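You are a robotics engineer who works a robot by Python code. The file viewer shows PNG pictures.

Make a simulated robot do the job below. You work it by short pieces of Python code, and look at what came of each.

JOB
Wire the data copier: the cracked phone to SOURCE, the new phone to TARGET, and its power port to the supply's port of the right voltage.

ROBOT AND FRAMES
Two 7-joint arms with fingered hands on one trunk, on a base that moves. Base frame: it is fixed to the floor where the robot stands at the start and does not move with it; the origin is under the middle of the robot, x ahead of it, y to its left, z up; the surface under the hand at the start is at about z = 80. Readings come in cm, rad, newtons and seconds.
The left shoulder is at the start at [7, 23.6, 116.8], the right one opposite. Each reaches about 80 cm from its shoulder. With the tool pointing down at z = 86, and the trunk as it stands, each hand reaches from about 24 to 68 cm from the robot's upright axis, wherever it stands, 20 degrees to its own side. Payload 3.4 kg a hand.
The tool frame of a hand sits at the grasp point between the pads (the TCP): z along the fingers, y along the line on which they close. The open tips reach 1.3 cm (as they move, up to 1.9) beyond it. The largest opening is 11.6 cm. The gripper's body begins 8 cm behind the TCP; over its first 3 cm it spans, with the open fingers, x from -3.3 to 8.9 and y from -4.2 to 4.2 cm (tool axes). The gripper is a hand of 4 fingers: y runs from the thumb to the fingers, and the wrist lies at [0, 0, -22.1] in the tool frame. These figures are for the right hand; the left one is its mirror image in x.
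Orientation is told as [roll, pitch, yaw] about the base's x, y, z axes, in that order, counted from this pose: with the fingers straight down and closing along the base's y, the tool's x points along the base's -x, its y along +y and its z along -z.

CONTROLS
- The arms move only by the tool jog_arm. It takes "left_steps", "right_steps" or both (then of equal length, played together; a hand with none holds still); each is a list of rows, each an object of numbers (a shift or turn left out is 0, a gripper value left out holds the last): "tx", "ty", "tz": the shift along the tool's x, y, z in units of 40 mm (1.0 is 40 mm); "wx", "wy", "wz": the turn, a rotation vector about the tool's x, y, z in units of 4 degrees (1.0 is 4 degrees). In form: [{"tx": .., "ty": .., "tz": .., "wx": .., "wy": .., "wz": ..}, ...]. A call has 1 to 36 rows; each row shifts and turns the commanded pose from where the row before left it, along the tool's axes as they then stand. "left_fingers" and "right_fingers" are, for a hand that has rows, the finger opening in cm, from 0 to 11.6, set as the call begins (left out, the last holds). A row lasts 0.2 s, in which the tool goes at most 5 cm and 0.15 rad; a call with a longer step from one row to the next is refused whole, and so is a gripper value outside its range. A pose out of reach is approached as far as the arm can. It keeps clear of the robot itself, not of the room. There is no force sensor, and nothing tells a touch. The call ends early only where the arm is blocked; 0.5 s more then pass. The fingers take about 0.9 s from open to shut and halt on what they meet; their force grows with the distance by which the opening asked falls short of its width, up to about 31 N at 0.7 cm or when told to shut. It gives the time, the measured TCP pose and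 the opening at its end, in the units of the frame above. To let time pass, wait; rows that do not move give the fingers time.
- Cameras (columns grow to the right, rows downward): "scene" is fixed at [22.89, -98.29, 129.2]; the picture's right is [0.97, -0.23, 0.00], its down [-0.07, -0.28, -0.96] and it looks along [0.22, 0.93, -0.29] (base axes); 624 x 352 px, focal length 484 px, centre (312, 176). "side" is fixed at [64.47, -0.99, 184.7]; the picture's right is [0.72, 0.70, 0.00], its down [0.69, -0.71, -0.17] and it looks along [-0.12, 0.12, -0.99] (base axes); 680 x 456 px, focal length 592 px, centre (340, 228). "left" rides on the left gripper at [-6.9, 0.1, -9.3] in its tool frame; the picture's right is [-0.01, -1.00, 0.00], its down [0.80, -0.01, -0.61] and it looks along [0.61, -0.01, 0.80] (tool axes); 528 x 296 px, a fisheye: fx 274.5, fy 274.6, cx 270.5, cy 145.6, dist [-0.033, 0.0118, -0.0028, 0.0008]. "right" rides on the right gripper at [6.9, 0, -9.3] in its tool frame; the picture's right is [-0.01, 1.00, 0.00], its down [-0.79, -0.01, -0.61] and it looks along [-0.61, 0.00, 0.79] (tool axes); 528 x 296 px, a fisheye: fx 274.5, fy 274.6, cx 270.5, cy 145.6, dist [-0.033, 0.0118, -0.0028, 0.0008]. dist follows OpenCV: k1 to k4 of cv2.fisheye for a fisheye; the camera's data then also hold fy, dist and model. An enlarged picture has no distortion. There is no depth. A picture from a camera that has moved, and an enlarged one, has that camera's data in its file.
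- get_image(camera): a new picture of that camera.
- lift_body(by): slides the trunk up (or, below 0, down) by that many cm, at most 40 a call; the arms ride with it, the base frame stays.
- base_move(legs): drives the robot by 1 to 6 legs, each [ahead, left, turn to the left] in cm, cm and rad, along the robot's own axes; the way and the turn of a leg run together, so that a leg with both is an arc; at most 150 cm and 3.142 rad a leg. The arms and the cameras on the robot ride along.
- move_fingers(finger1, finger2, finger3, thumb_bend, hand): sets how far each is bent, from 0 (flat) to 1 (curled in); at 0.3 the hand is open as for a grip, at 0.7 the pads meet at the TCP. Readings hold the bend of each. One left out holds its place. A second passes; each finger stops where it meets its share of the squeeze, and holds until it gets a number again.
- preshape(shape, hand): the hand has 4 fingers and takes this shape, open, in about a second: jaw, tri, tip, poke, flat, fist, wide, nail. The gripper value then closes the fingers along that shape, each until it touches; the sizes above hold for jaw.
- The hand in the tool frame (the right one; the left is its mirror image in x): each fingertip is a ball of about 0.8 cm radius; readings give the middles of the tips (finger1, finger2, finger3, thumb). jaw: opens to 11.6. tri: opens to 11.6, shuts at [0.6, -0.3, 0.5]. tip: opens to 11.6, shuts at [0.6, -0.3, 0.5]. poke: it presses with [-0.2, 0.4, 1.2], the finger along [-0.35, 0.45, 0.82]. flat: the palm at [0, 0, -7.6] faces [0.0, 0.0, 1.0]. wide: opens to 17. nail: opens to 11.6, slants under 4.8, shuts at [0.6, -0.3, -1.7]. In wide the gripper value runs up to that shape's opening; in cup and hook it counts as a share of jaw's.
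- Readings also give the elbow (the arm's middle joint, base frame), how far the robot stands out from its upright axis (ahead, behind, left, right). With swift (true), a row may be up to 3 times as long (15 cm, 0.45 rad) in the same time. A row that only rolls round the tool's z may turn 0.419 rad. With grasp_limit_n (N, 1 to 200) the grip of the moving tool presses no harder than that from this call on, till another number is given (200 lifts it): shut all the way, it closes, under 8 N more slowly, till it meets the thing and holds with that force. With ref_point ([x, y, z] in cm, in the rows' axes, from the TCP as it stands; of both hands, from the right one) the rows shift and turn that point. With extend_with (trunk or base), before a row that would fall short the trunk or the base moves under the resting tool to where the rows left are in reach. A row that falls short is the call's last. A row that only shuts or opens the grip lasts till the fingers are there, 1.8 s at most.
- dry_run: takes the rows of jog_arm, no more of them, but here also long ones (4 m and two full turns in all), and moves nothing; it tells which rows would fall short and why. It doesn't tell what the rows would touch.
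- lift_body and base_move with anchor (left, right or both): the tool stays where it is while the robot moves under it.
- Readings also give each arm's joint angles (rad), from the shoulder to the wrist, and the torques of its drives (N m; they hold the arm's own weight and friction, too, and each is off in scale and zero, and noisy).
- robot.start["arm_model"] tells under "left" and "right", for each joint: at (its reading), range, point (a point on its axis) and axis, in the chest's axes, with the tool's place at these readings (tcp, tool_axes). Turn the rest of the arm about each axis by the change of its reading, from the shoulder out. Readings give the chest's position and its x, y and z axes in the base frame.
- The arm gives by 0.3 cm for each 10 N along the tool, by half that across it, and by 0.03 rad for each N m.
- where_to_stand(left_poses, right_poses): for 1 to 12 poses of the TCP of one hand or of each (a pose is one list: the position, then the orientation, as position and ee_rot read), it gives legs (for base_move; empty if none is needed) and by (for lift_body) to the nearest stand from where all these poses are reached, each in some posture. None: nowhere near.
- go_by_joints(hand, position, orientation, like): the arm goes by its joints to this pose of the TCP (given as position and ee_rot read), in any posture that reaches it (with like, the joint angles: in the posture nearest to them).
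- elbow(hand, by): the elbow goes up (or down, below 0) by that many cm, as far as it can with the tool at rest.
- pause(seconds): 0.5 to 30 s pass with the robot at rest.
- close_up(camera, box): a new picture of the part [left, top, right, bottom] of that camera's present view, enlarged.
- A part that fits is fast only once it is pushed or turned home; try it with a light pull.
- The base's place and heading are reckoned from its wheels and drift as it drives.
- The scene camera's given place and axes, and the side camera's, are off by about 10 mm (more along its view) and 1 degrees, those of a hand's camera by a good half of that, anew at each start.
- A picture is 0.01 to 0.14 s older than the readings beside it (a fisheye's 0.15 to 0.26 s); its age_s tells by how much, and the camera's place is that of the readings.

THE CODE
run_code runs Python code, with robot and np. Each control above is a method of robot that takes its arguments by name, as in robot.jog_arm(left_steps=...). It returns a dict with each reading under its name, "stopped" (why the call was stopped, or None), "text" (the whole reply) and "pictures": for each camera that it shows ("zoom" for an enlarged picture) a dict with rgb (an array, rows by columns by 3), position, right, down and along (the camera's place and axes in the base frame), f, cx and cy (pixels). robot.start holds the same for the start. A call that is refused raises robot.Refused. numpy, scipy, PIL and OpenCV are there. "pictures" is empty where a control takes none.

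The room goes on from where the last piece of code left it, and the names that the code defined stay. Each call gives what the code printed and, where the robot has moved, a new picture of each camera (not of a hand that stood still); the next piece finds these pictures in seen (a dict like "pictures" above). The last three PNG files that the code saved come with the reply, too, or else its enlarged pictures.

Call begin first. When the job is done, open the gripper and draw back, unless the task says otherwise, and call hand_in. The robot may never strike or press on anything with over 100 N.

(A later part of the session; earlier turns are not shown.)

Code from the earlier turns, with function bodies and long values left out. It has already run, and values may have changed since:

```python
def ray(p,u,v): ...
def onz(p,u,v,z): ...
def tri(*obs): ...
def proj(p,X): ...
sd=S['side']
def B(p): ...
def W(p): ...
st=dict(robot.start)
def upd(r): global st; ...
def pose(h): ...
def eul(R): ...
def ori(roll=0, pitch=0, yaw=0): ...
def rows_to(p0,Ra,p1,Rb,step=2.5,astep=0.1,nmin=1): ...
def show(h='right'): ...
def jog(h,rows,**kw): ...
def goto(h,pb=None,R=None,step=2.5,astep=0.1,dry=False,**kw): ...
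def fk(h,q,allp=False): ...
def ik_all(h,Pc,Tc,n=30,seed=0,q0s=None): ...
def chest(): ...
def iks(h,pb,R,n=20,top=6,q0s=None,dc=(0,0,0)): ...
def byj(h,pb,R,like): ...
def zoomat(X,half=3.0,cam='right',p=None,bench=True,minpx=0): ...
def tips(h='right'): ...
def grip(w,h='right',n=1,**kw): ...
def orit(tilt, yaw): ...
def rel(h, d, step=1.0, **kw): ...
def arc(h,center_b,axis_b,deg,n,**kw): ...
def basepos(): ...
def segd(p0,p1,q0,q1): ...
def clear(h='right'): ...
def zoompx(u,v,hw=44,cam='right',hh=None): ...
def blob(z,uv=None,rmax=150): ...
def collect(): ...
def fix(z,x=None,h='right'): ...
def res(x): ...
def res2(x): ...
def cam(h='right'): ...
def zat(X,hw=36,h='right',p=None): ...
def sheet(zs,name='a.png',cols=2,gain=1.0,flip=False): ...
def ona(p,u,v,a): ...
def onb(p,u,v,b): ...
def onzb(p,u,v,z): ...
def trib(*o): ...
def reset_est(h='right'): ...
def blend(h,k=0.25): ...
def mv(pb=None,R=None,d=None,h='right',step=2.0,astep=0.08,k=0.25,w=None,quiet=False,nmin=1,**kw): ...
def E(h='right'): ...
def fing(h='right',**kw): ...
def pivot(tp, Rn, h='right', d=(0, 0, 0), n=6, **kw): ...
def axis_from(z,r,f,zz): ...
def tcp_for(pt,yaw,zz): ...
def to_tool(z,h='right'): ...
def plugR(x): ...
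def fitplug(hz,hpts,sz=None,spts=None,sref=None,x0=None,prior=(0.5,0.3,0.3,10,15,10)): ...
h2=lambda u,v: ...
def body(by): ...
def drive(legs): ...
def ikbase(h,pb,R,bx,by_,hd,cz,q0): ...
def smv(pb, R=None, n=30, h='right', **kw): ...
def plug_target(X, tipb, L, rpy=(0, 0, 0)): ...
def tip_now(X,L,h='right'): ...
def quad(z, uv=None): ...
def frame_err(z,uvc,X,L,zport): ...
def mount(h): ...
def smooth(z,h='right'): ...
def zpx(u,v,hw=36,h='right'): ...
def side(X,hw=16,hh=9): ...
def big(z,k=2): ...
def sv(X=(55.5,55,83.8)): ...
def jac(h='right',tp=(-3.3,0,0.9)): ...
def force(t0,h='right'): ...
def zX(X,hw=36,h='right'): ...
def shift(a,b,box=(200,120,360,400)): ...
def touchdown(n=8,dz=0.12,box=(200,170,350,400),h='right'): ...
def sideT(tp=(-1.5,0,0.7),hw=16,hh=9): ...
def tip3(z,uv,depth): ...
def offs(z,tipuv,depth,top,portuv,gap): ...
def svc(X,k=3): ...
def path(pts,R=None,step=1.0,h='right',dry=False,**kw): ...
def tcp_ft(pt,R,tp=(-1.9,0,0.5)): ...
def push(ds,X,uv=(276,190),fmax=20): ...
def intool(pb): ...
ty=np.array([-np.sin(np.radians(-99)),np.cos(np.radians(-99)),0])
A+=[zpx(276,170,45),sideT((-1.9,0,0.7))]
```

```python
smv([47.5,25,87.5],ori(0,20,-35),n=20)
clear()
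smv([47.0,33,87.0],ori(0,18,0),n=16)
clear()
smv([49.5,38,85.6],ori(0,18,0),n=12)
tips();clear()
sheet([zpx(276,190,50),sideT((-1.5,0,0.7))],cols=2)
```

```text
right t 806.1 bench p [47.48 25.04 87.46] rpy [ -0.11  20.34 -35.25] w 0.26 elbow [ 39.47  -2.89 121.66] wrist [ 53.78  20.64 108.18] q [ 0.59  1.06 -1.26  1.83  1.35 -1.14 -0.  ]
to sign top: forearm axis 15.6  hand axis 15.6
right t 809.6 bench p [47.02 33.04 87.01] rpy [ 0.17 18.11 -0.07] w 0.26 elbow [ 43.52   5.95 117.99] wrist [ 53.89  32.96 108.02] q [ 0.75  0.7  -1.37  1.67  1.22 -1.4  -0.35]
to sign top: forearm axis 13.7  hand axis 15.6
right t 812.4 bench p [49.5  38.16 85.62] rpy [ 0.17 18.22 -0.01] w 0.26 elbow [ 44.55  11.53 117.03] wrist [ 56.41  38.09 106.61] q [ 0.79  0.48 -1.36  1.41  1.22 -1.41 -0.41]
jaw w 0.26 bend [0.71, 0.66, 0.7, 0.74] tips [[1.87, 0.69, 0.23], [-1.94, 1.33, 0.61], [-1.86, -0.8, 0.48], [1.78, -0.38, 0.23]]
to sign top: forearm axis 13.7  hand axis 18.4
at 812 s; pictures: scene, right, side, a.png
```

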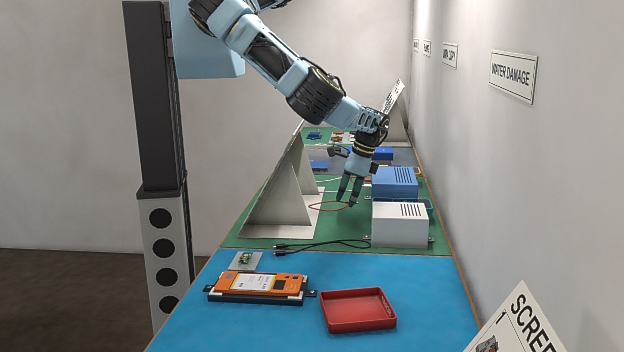

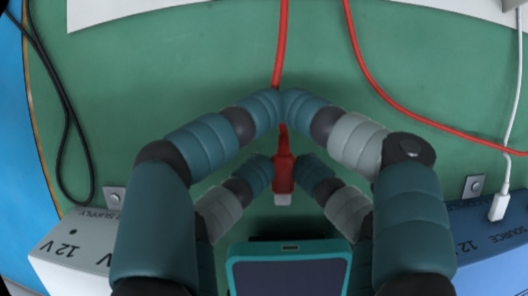

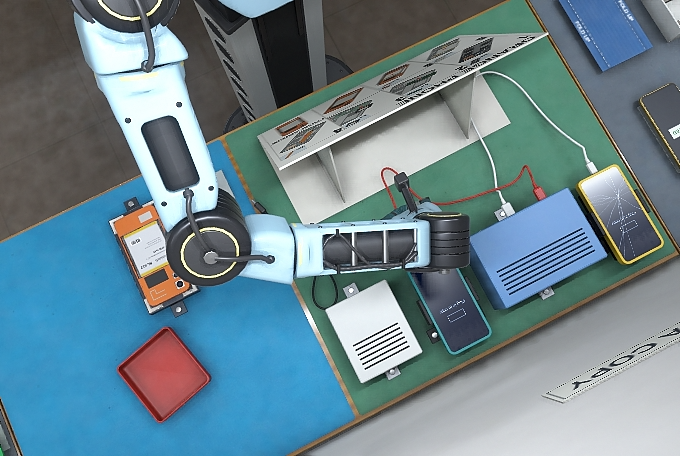

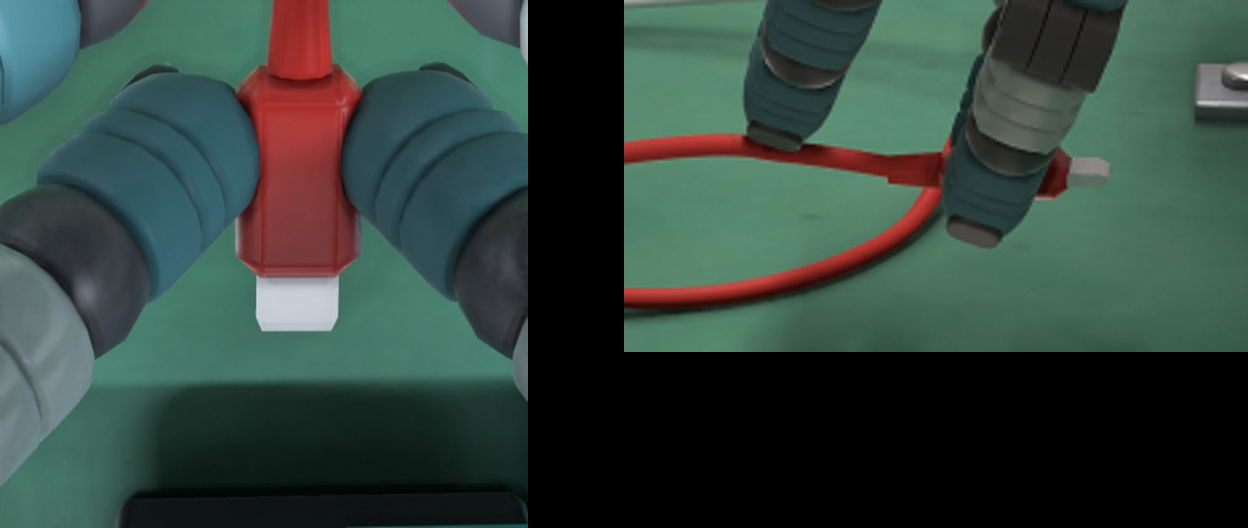

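```python
pivot((-3.8,0,0.0),ori(0,19.5,0),d=(1.6,0.45,-0.3),n=8)
X=[56.0,38.2,84.0]
z=zpx(284,205,36);s=side(X,13,7)
sheet([z,s],cols=2,gain=1.2)
```

```text
est [51.13 38.49 85.4 ] [ 0.  19.5 -0. ] dev [ 0.01 -0.16 -0.05]
at 814 s; pictures: scene, right, side, a.png
```

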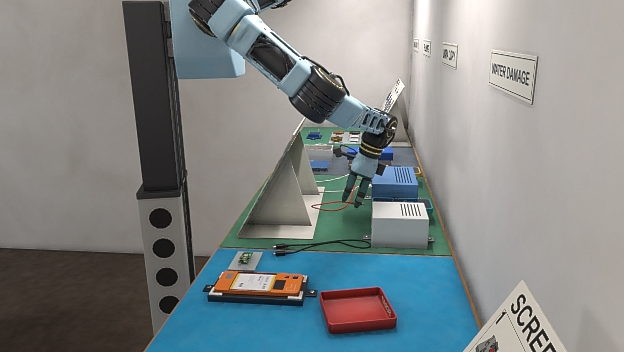

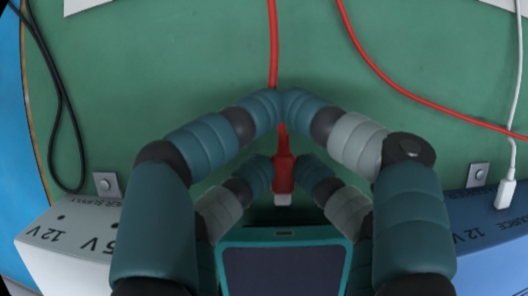

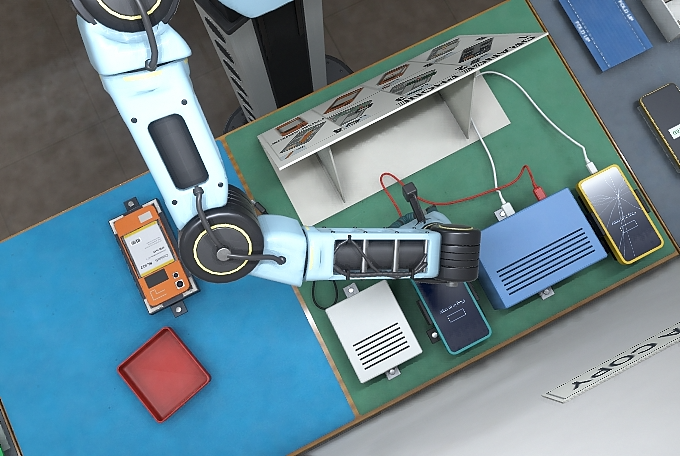

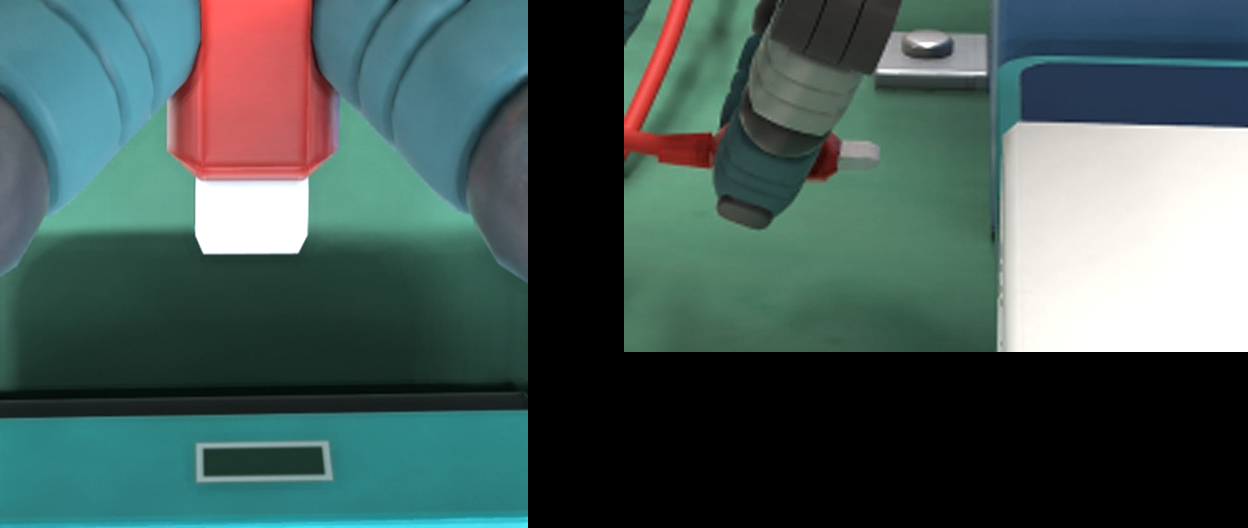

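```python
dep=1962*0.83/112.5
m=offs(z,(250.5,253),dep,0.1,(263.5,461.5),2.0)
mv(d=[0.5,m[1],m[2]],step=0.25,k=0)
mv(d=[1.0,0,0],step=0.25,k=0)
z=zpx(284,205,36);s=side(X,13,7)
sheet([z,s],cols=2,gain=1.0)
```

```text
tip [54.96 38.82 83.96] port [56.96 38.94 83.94] move [ 2.    0.13 -0.02]
est [51.63 38.61 85.37] [ 0.  19.5 -0. ] dev [-0.07 -0.05  0.05] w 0.26 elb [ 45.  13. 117.] q7 -0.49
est [52.63 38.61 85.37] [ 0.  19.5 -0. ] dev [ 0.03  0.11 -0.05] w 0.26 elb [ 45.  14. 117.] q7 -0.52
at 817 s; pictures: scene, right, side, a.png
```

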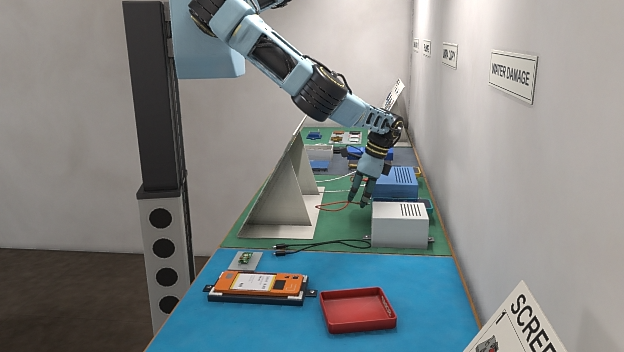

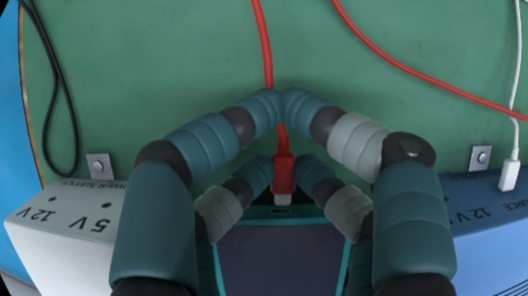

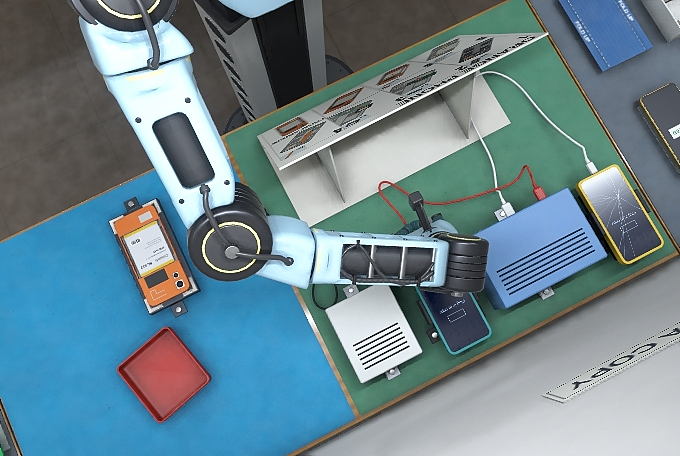

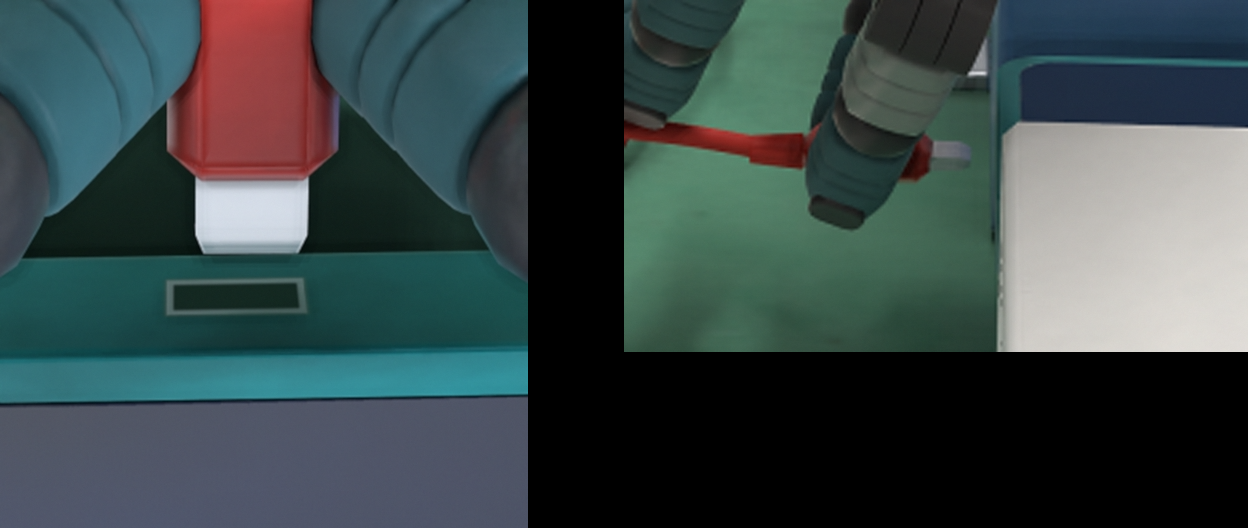

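```python
m=offs(z,(250.5,253),dep,0.1,(236.5,297),0.47)
mv(d=[0.25,m[1],m[2]],step=0.15,k=0)
z=zpx(284,205,36);s=side(X,13,7)
sheet([z,s],cols=2,gain=1.0)
```

```text
tip [56.46 38.94 83.94] port [56.93 38.84 83.91] move [ 0.47 -0.1  -0.03]
est [52.88 38.51 85.34] [ 0.  19.5 -0. ] dev [-0.01 -0.03 -0.01] w 0.26 elb [ 45.  14. 117.] q7 -0.53
at 817 s; pictures: scene, side, a.png
```

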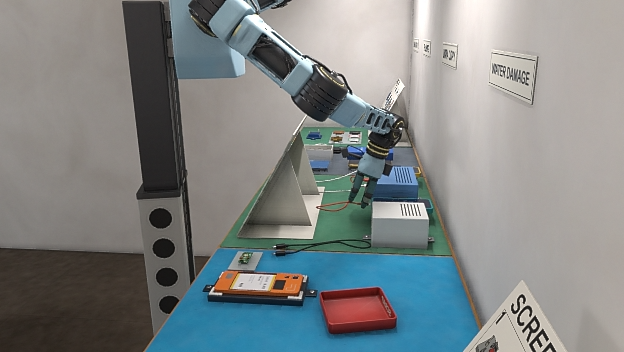

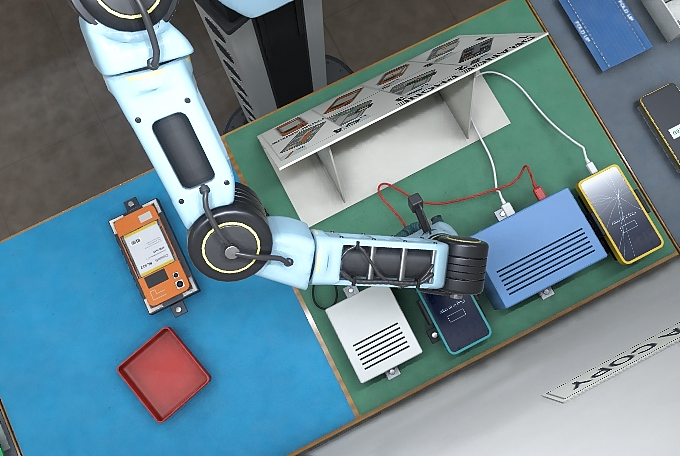

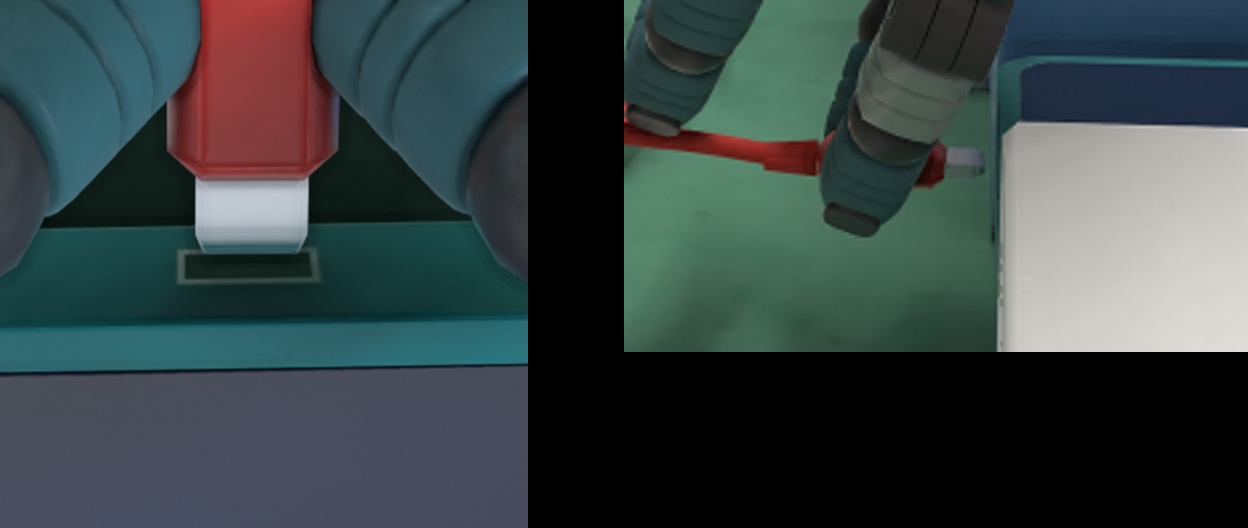

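```python
m=offs(z,(250.5,253),dep,0.1,(248.5,266.5),0.24)
T0=list(st['right_joint torques'])
push([[0.2,m[1],m[2]],0.2,0.2,0.2],X,uv=(284,205),fmax=9)
```

```text
tip [56.71 38.84 83.91] port [56.95 38.83 83.81] move [ 0.24 -0.01 -0.1 ]
[53.08 38.51 85.24] dev [ 0.03 -0.01  0.18]   force on the world ~ [1.4 0.3 0.8]
[53.28 38.51 85.24] dev [-0.15  0.09  0.01]   force on the world ~ [ 3.3  0.8 -0.2]
[53.48 38.51 85.24] dev [-0.29  0.1  -0.1 ]   force on the world ~ [5.2 0.6 0.8]
[53.68 38.51 85.24] dev [-0.32  0.04 -0.01]   force on the world ~ [ 6.8  1.4 -0. ]
at 820 s; pictures: scene, right, side, a.png
```

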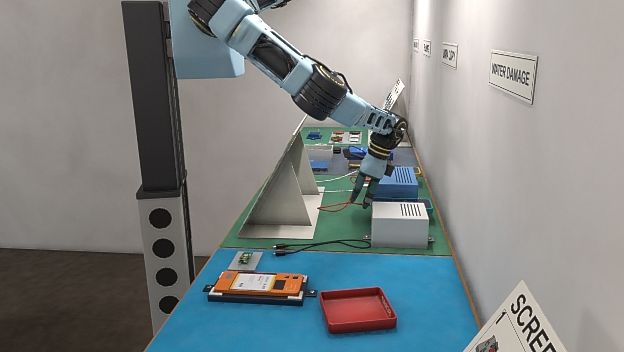

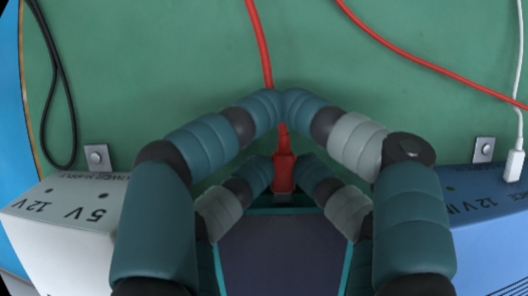

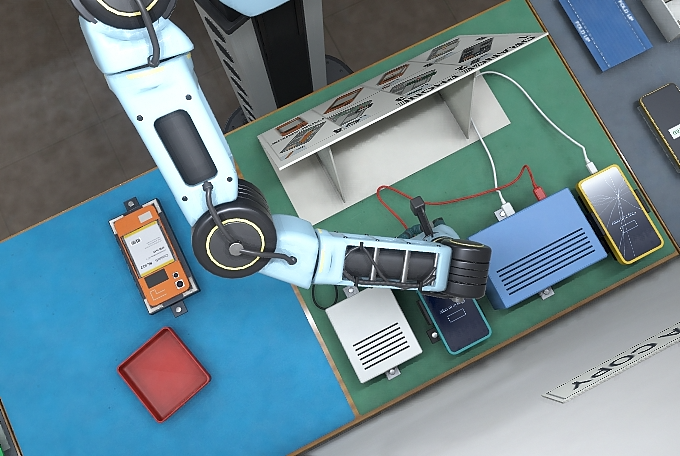

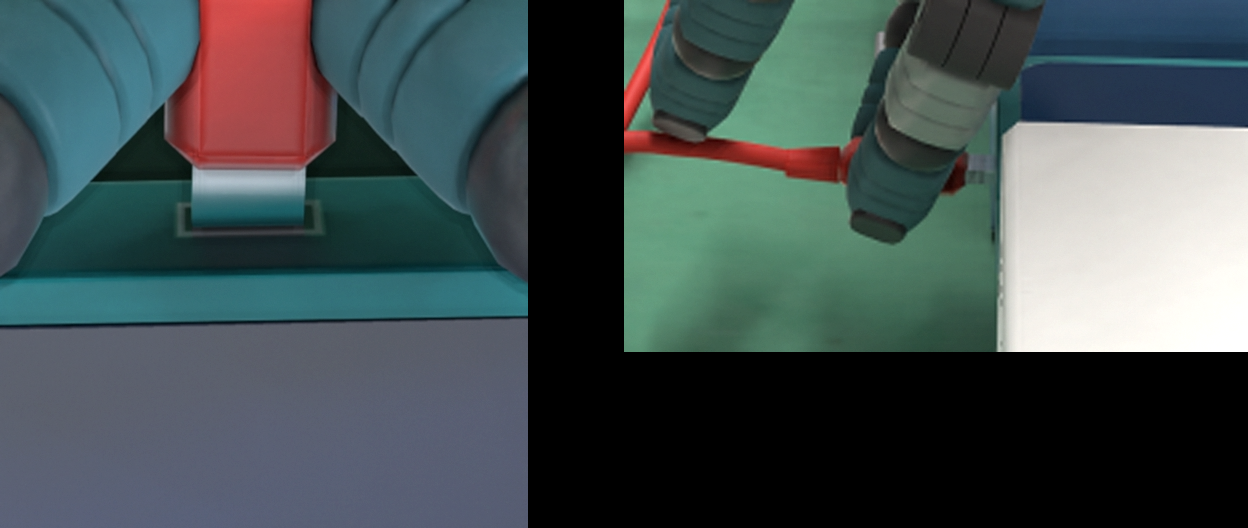

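```python
push([0.22,0.22,0.22,0.22,0.22],X,uv=(284,205),fmax=13)
```

```text
[53.9  38.51 85.24] dev [-0.34  0.09 -0.02]   force on the world ~ [9.6 1.  0.9]
[54.12 38.51 85.24] dev [-0.29  0.08  0.03]   force on the world ~ [8.7 0.7 0.2]
[54.34 38.51 85.24] dev [-0.48  0.07  0.01]   force on the world ~ [10.4  1.3  0.5]
[54.56 38.51 85.24] dev [-0.56  0.06 -0.  ]   force on the world ~ [12.5  1.3  0.9]
[54.78 38.51 85.24] dev [-0.59  0.08  0.06]   force on the world ~ [14.8  1.5  1.6]
at 824 s; pictures: scene, right, side, a.png
```

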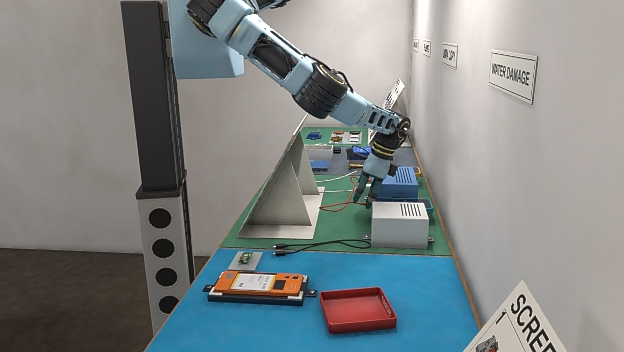

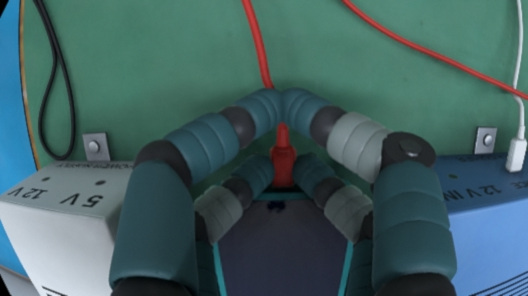

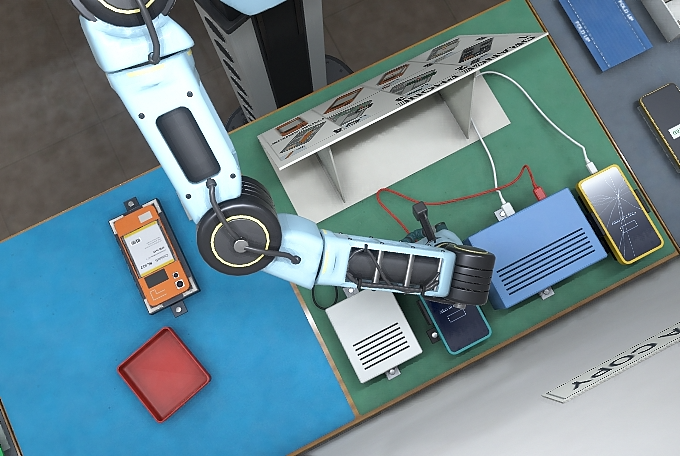

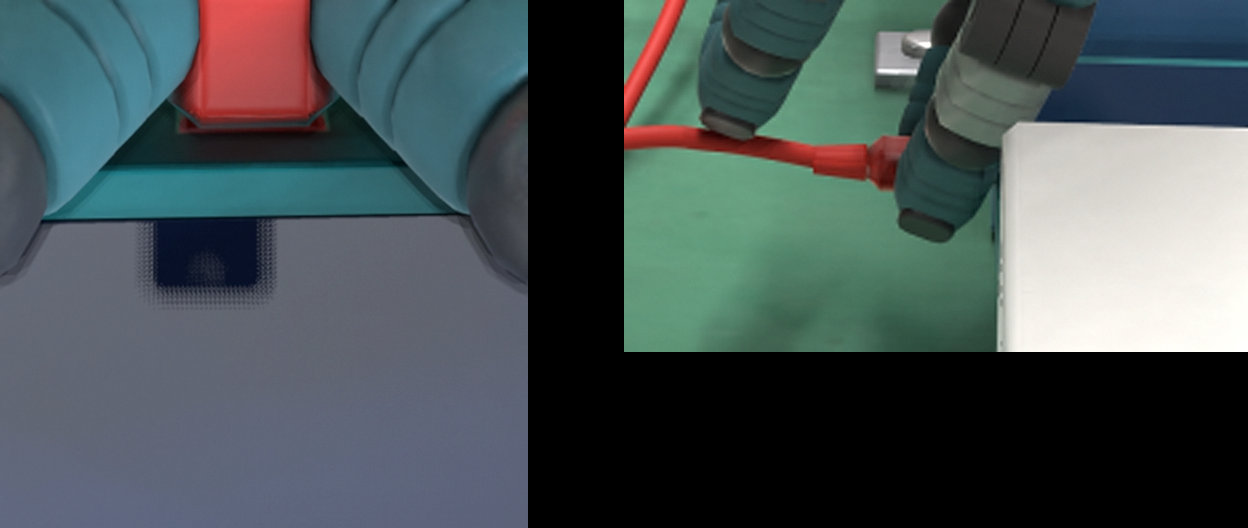

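```python
push([-0.4,-0.35,-0.2,-0.18],X,uv=(284,205),fmax=30)
```

```text
[54.38 38.51 85.24] dev [-0.23  0.08  0.07]   force on the world ~ [9.2 0.4 1. ]
[54.03 38.51 85.24] dev [-0.04  0.03 -0.03]   force on the world ~ [ 2.7 -0.6  1.1]
[53.83 38.51 85.24] dev [ 0.12  0.04 -0.03]   force on the world ~ [-0.7 -0.7  1.3]
[53.65 38.51 85.24] dev [ 0.34 -0.04  0.04]   force on the world ~ [-4.6 -1.3  1.7]
at 827 s; pictures: scene, side, a.png
```

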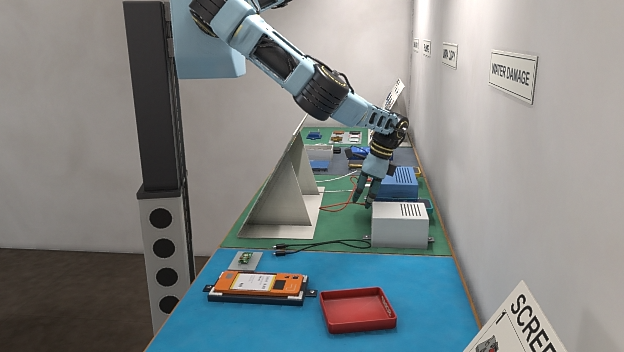

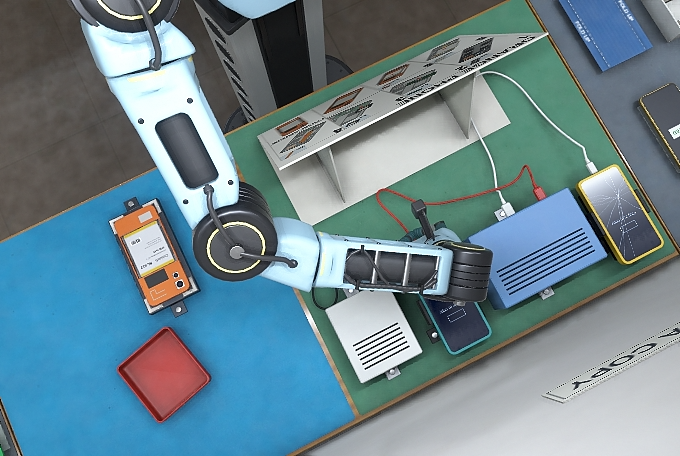

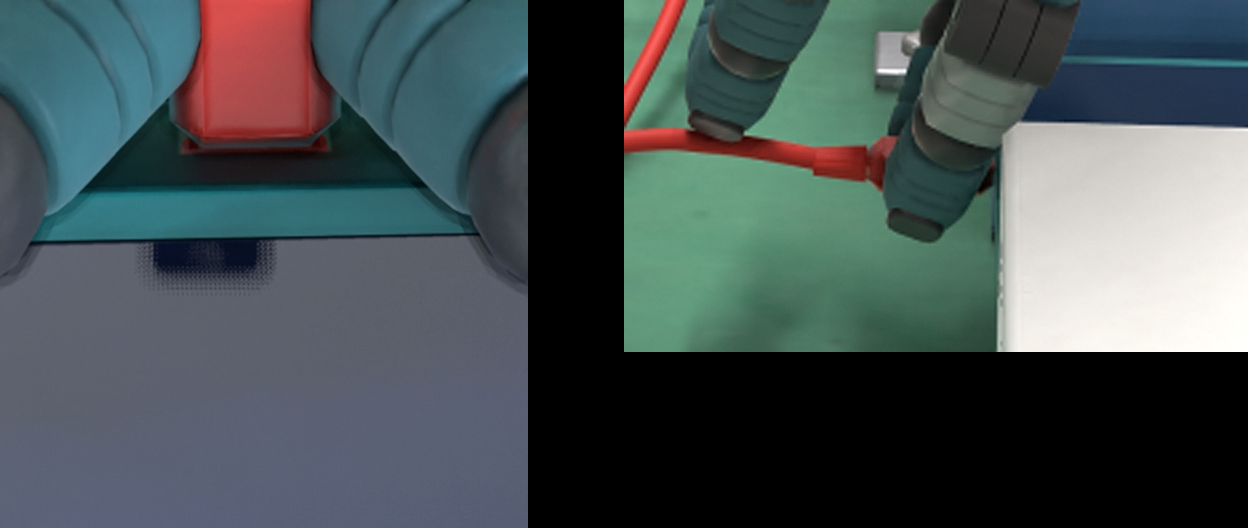

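```python
push([0.35,0.2],X,uv=(284,205),fmax=30)
push([-0.25],X,uv=(284,205),fmax=30)
grip(2.2,n=3)
mv(d=[-0.8,0,1.0],step=0.35)
s1=side(X,13,7)
mv(d=[-1.0,0,5.0],step=0.8)
smv([50,30,95],ori(0,0,0),n=12)
sheet([s1,side(X,13,7),zoompx(252,212,30,'side',22),zoompx(285,250,24,'scene',13)],cols=2,gain=1.2)
```

```text
[54.   38.51 85.24] dev [ 0.04 -0.03  0.06]   force on the world ~ [-0.4 -0.4  2.4]
[54.2  38.51 85.24] dev [-0.1   0.09  0.06]   force on the world ~ [3.  0.4 1.9]
[53.95 38.51 85.24] dev [0.12 0.08 0.06]   force on the world ~ [0.7 0.1 1.7]
jaw w 2.21 bend [0.63, 0.62, 0.62, 0.63] tips [[1.94, 1.77, 0.43], [-1.92, 2.02, 0.51], [-1.87, -1.89, 0.49], [1.84, -1.92, 0.46]]
est [53.19 38.48 86.24] [-0.06 19.47 -0.05] dev [ 0.17 -0.1  -0.02] w 2.21 elb [ 46.  14. 117.] q7 -0.52
est [52.2  38.5  91.21] [-0.1  19.44 -0.08] dev [ 0.01  0.06 -0.13] w 2.21 elb [ 46.  12. 119.] q7 -0.40
right t 837.0 bench p [50.09 30.03 95.11] rpy [ 0.11 -0.17 -0.01] w 2.21 elbow [ 43.1    0.78 122.48] wrist [ 50.02  29.99 117.21] q [ 0.83  0.94 -1.34  2.1   1.01 -1.46 -0.14]
at 837 s; pictures: scene, right, side, a.png
```

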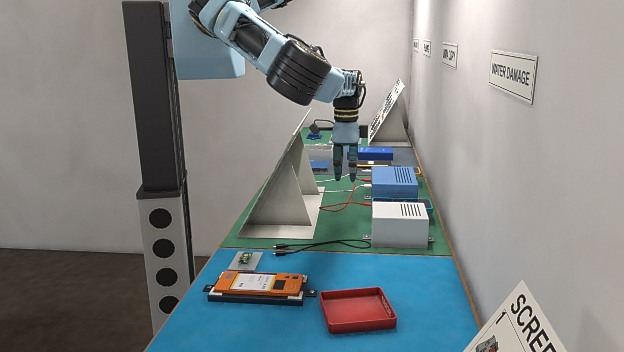

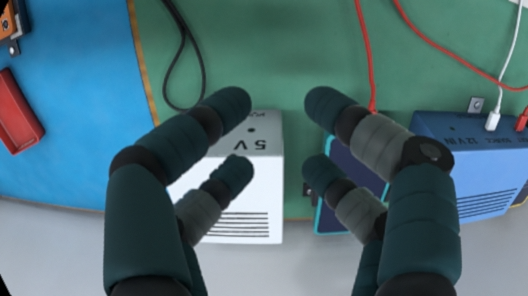

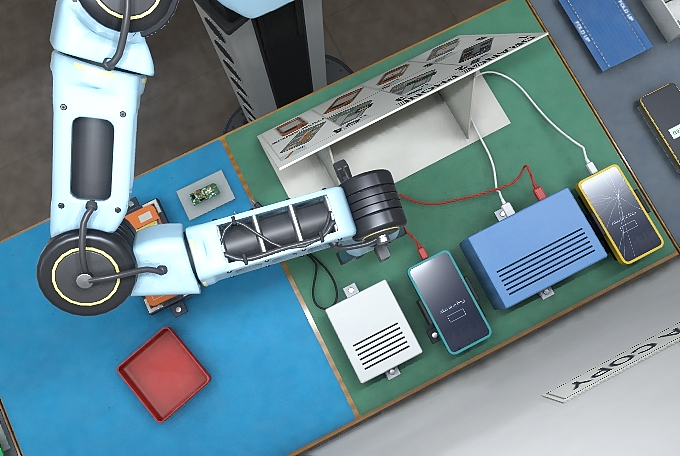

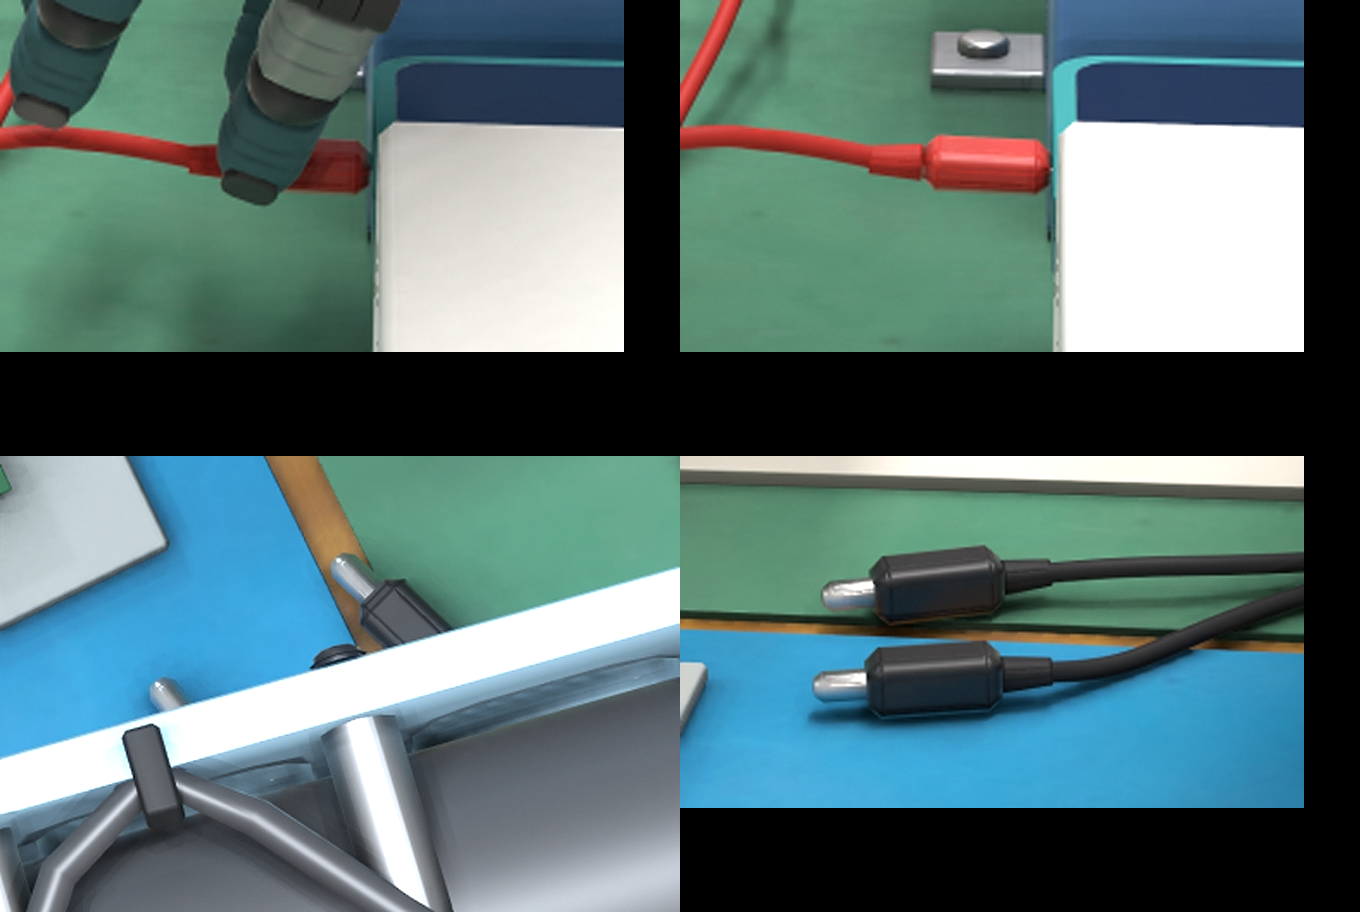

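```python
q0=np.array(st['right_joint angles'])
print(onzb(sd,240,219,80.7),onzb(sd,259,208,80.7))
for stand in [(10.36,36.58,16.6),(10.36,36.58,5),(8,30,5),(10,28,0)]:
    print(stand)
    for pb,R,dq in [([37.5,13.8,81.4],ori(0,0,-175),2.6),([37.5,13.5,88],ori(0,0,-175),2.6),([44,12,90],ori(0,0,-175),2.6)]:
        print('   ',pb,ikbase('right',pb,R,*stand,134.3,q0+[0,0,0,0,0,0,dq]))
```

```text
[36.13 12.93 80.7 ] [35.84 16.82 80.7 ]
(10.36, 36.58, 16.6)
    [37.5, 13.8, 81.4] (np.float64(0.19), array([-0.17,  1.25, -0.95,  2.1 ,  0.53, -0.94,  2.81]), array([ 31.,  -8., 123.]))
    [37.5, 13.5, 88] (np.float64(0.11), array([-0.21,  1.47, -0.86,  2.34,  0.61, -0.98,  2.89]), array([ 32., -10., 129.]))
    [44, 12, 90] (np.float64(0.27), array([ 0.62,  1.53, -1.49,  2.24,  0.91, -0.95,  2.7 ]), array([ 34.,  -9., 131.]))
(10.36, 36.58, 5)
    [37.5, 13.8, 81.4] (np.float64(0.42), array([ 0.11,  1.07, -1.09,  2.01,  0.6 , -1.11,  2.58]), array([ 24.,  -9., 119.]))
    [37.5, 13.5, 88] (np.float64(0.27), array([ 0.45,  1.26, -1.36,  2.24,  0.73, -1.14,  2.71]), array([ 27., -11., 125.]))
    [44, 12, 90] (np.float64(0.4), array([ 0.58,  1.24, -1.29,  2.12,  0.94, -1.18,  2.53]), array([ 28., -11., 125.]))
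(8, 30, 5)
    [37.5, 13.8, 81.4] (np.float64(0.15), array([ 0.68,  0.9 , -1.67,  1.93,  0.7 , -1.1 ,  2.85]), array([ 30., -11., 119.]))
    [37.5, 13.5, 88] (np.float64(0.36), array([ 0.04,  0.85, -0.82,  2.15,  0.57, -1.5 ,  2.53]), array([ 21., -12., 115.]))
    [44, 12, 90] (np.float64(0.49), array([ 0.38,  0.92, -0.98,  2.03,  0.81, -1.45,  2.51]), array([ 27., -13., 118.]))
(10, 28, 0)
    [37.5, 13.8, 81.4] (np.float64(0.46), array([ 0.17,  0.69, -1.09,  1.9 ,  0.47, -1.37,  2.54]), array([ 22., -11., 112.]))
    [37.5, 13.5, 88] (np.float64(0.39), array([ 0.08,  0.7 , -0.9 ,  2.13,  0.48, -1.59,  2.5 ]), array([ 20., -12., 112.]))
    [44, 12, 90] (np.float64(0.48), array([ 0.44,  0.78, -1.07,  2.01,  0.75, -1.52,  2.52]), array([ 27., -13., 116.]))
at 837 s; pictures: none, as the robot has not moved
```

```python
drive([[0,0,np.radians(-10)]])
smv([48,12,92],ori(0,0,-90),n=22)
smv([44,11.5,89],ori(0,0,-172),n=20)
smv([38.8,12.8,85.5],ori(0,0,-175),n=12)
clear()
z=zX([36.3,13.2,80.7],55)
sheet([z,sideT((-1.5,0,3.5),20,11)],cols=2,gain=1.4)
```

```text
right t 838.5 bench p [48.4  23.39 95.21] rpy [  0.17   0.   -10.04] w 2.21 elbow [ 36.34  -4.25 122.45] wrist [ 48.39  23.33 117.31] q [ 0.83  0.94 -1.34  2.09  1.01 -1.46 -0.14]
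base (array([10.74, 36.79]), np.float64(6.637632727608808))
right t 843.3 bench p [48.   12.05 91.86] rpy [ -0.11  -0.11 -89.79] w 2.21 elbow [ 29.96 -10.02 125.4 ] wrist [ 48.05  12.1  113.96] q [ 0.57  1.25 -1.17  2.07  1.03 -1.24  0.96]
right t 847.8 bench p [44.05 11.35 88.97] rpy [   0.06    0.23 -171.91] w 2.21 elbow [ 27.87 -10.86 125.18] wrist [ 43.96  11.36 111.07] q [ 0.39  1.29 -1.13  2.13  0.9  -1.15  2.47]
right t 850.6 bench p [38.89 12.78 85.48] rpy [   0.23    0.   -174.77] w 2.21 elbow [ 27.18 -10.29 123.55] wrist [ 38.88  12.87 107.58] q [ 0.26  1.25 -1.2   2.16  0.7  -1.1   2.65]
to sign top: forearm axis 8.5  hand axis 8.4
at 851 s; pictures: scene, right, left, side, a.png
```

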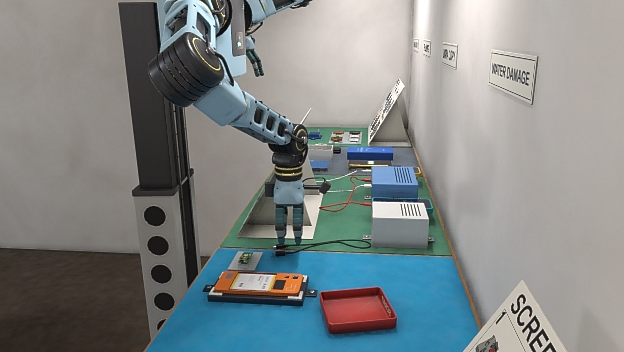

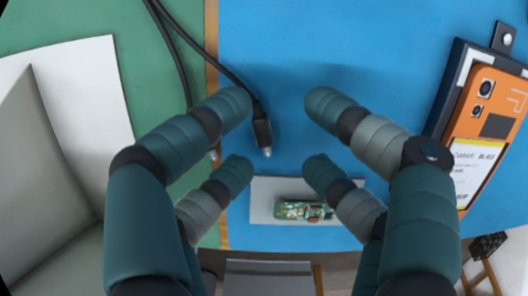

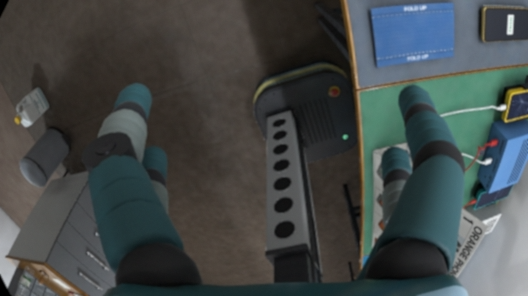

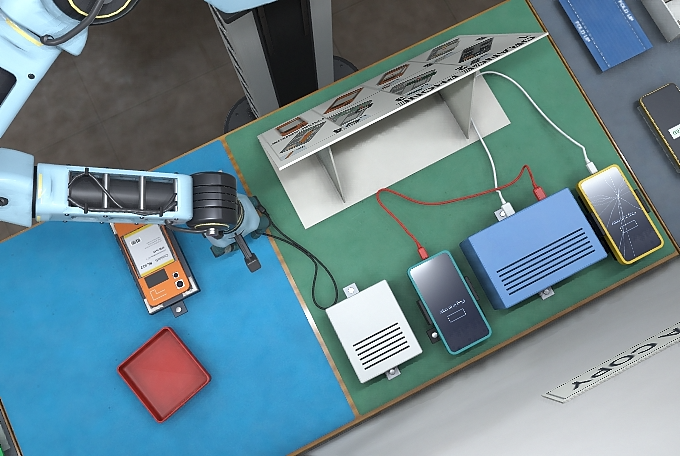

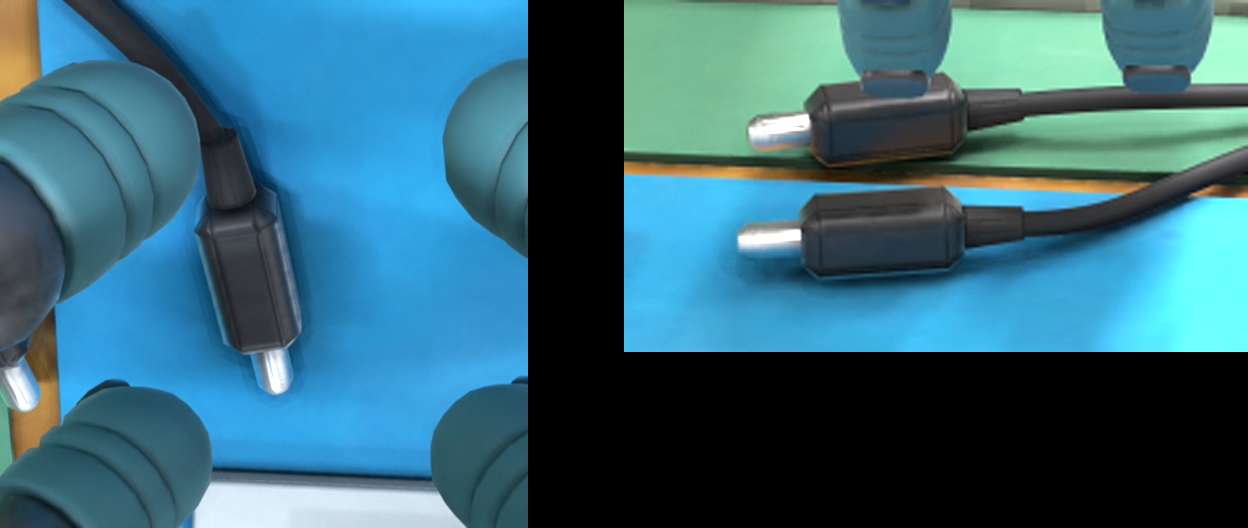

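```python
r_,f_,yaw=axis_from(z,(243,232),(262,345),81.25)
u=np.array([np.cos(np.radians(yaw)),np.sin(np.radians(yaw)),0])
c=f_-1.3*u
for uv in [(190,90),(130,30),(90,0)]:
    q=onzb(z,*uv,80.45);print(uv,q,(q-c)@u,(q-c)@np.array([-u[1],u[0],0]))
print('other plug tip',onzb(z,22,400,80.7))
yaw=yaw+3
smv(tcp_for(c,yaw,83.0),ori(0,0,yaw),n=10)
clear()
z=zpx(276,140,55)
sheet([z,sideT((-1.5,0,2),20,11)],cols=2,gain=1.4)
```

```text
rear [37.22 13.53 81.25] front [35.39 13.16 81.25] yaw -168.5 len 1.86
(190, 90) [38.76 14.31 80.45] -2.232199519123093 -0.4591201579770533
(130, 30) [39.51 15.07 80.45] -3.1136705009838157 -1.0535272989694946
(90, 0) [39.85 15.55 80.45] -3.5488215524157005 -1.4567418044952622
other plug tip [33.65 16.61 80.7 ]
right t 853.0 bench p [38.43 13.8  82.92] rpy [   0.17   -0.06 -165.55] w 2.21 elbow [ 27.3   -9.28 121.55] wrist [ 38.43  13.87 105.02] q [ 0.26  1.17 -1.24  2.08  0.65 -1.08  2.51]
to sign top: forearm axis 7.4  hand axis 7.4
at 853 s; pictures: scene, right, side, a.png
```

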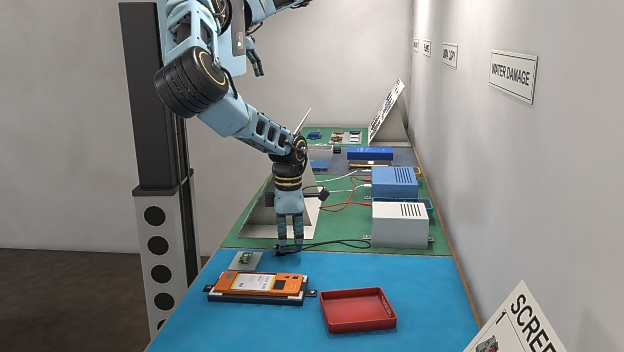

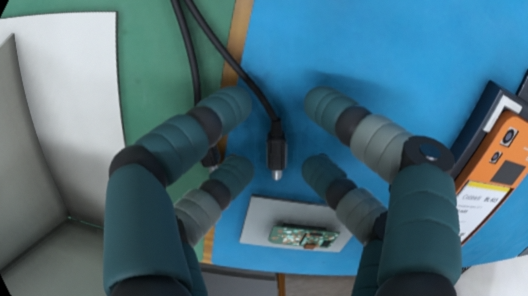

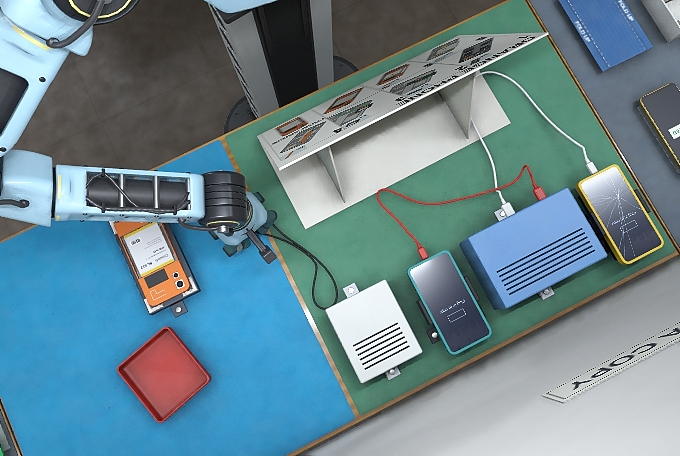

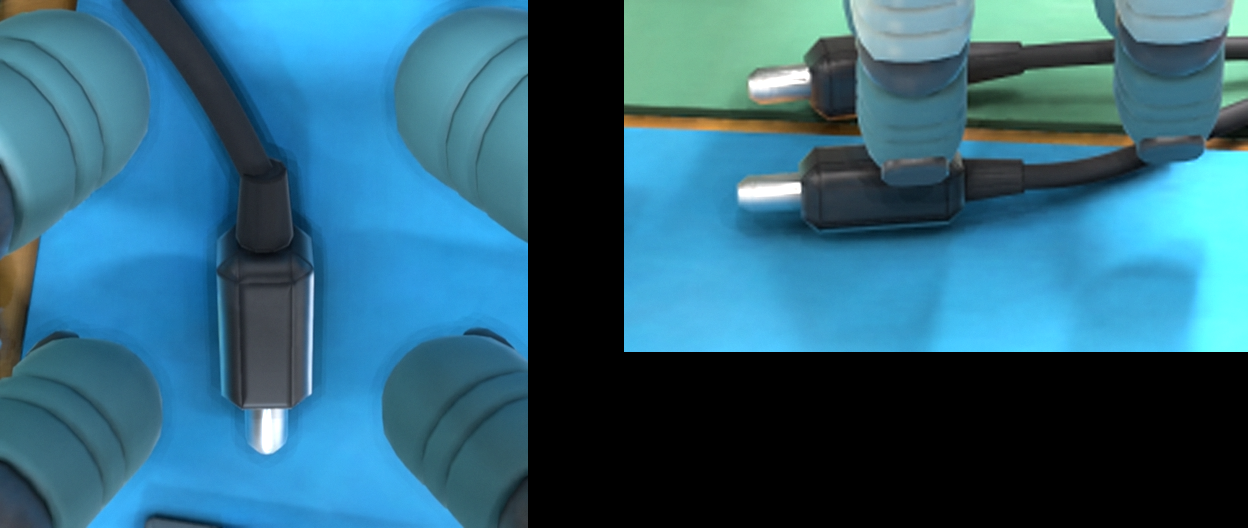

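```python
fing(finger1=0.71,thumb=0.74)
yaw=-167.0
u=np.array([np.cos(np.radians(yaw)),np.sin(np.radians(yaw)),0]);ty=np.array([-u[1],u[0],0])
c2=c-0.22*u-0.05*ty
mv(tcp_for(c2,yaw,82.0),ori(0,0,yaw),step=0.3,k=0)
z=touchdown(n=8,dz=0.13,box=(200,120,350,400))
sheet([z,sideT((-1.5,0,0.7),20,11)],cols=2,gain=1.4)
```

```text
fingers w 0.0 bend [0.69, 0.62, 0.62, 0.73] tips [[1.87, 1.02, 0.5], [-1.92, 2.02, 0.51], [-1.87, -1.89, 0.49], [1.82, -0.41, 0.27]]
est [38.72 13.94 82.  ] [   0.    0. -167.] dev [-0.08 -0.1   0.01] w 0.0 elb [ 27.  -9. 121.] q7 2.52
[38.72 13.94 81.87] dev [ 0.05 -0.06 -0.03] shift (np.int64(1), np.int64(10), 0.99)   force on the world ~ [-0.  -0.1 -0. ]
[38.72 13.94 81.74] dev [-0.08 -0.09 -0.  ] shift (np.int64(4), np.int64(8), 0.99)   force on the world ~ [-0.1 -0.1  0.4]
[38.72 13.94 81.61] dev [-0.08 -0.09  0.11] shift (np.int64(-5), np.int64(7), 0.98)   force on the world ~ [-0.  -0.5  1.5]
[38.72 13.94 81.48] dev [ 0.01 -0.08  0.02] shift (np.int64(3), np.int64(21), 0.98)   force on the world ~ [-0.3 -0.4  1.5]
[38.72 13.94 81.35] dev [ 0.02 -0.06  0.13] shift (np.int64(3), np.int64(1), 0.99)   force on the world ~ [-0.4 -0.2 -1.8]
[38.72 13.94 81.22] dev [ 0.03 -0.07  0.24] shift (np.int64(-4), np.int64(2), 0.99)   force on the world ~ [-0.5  0.2 -1.2]
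[38.72 13.94 81.09] dev [ 0.03 -0.01  0.24] shift (np.int64(5), np.int64(3), 0.99)   force on the world ~ [-1.1  0.6 -6.3]
at 859 s; pictures: scene, right, side, a.png
```

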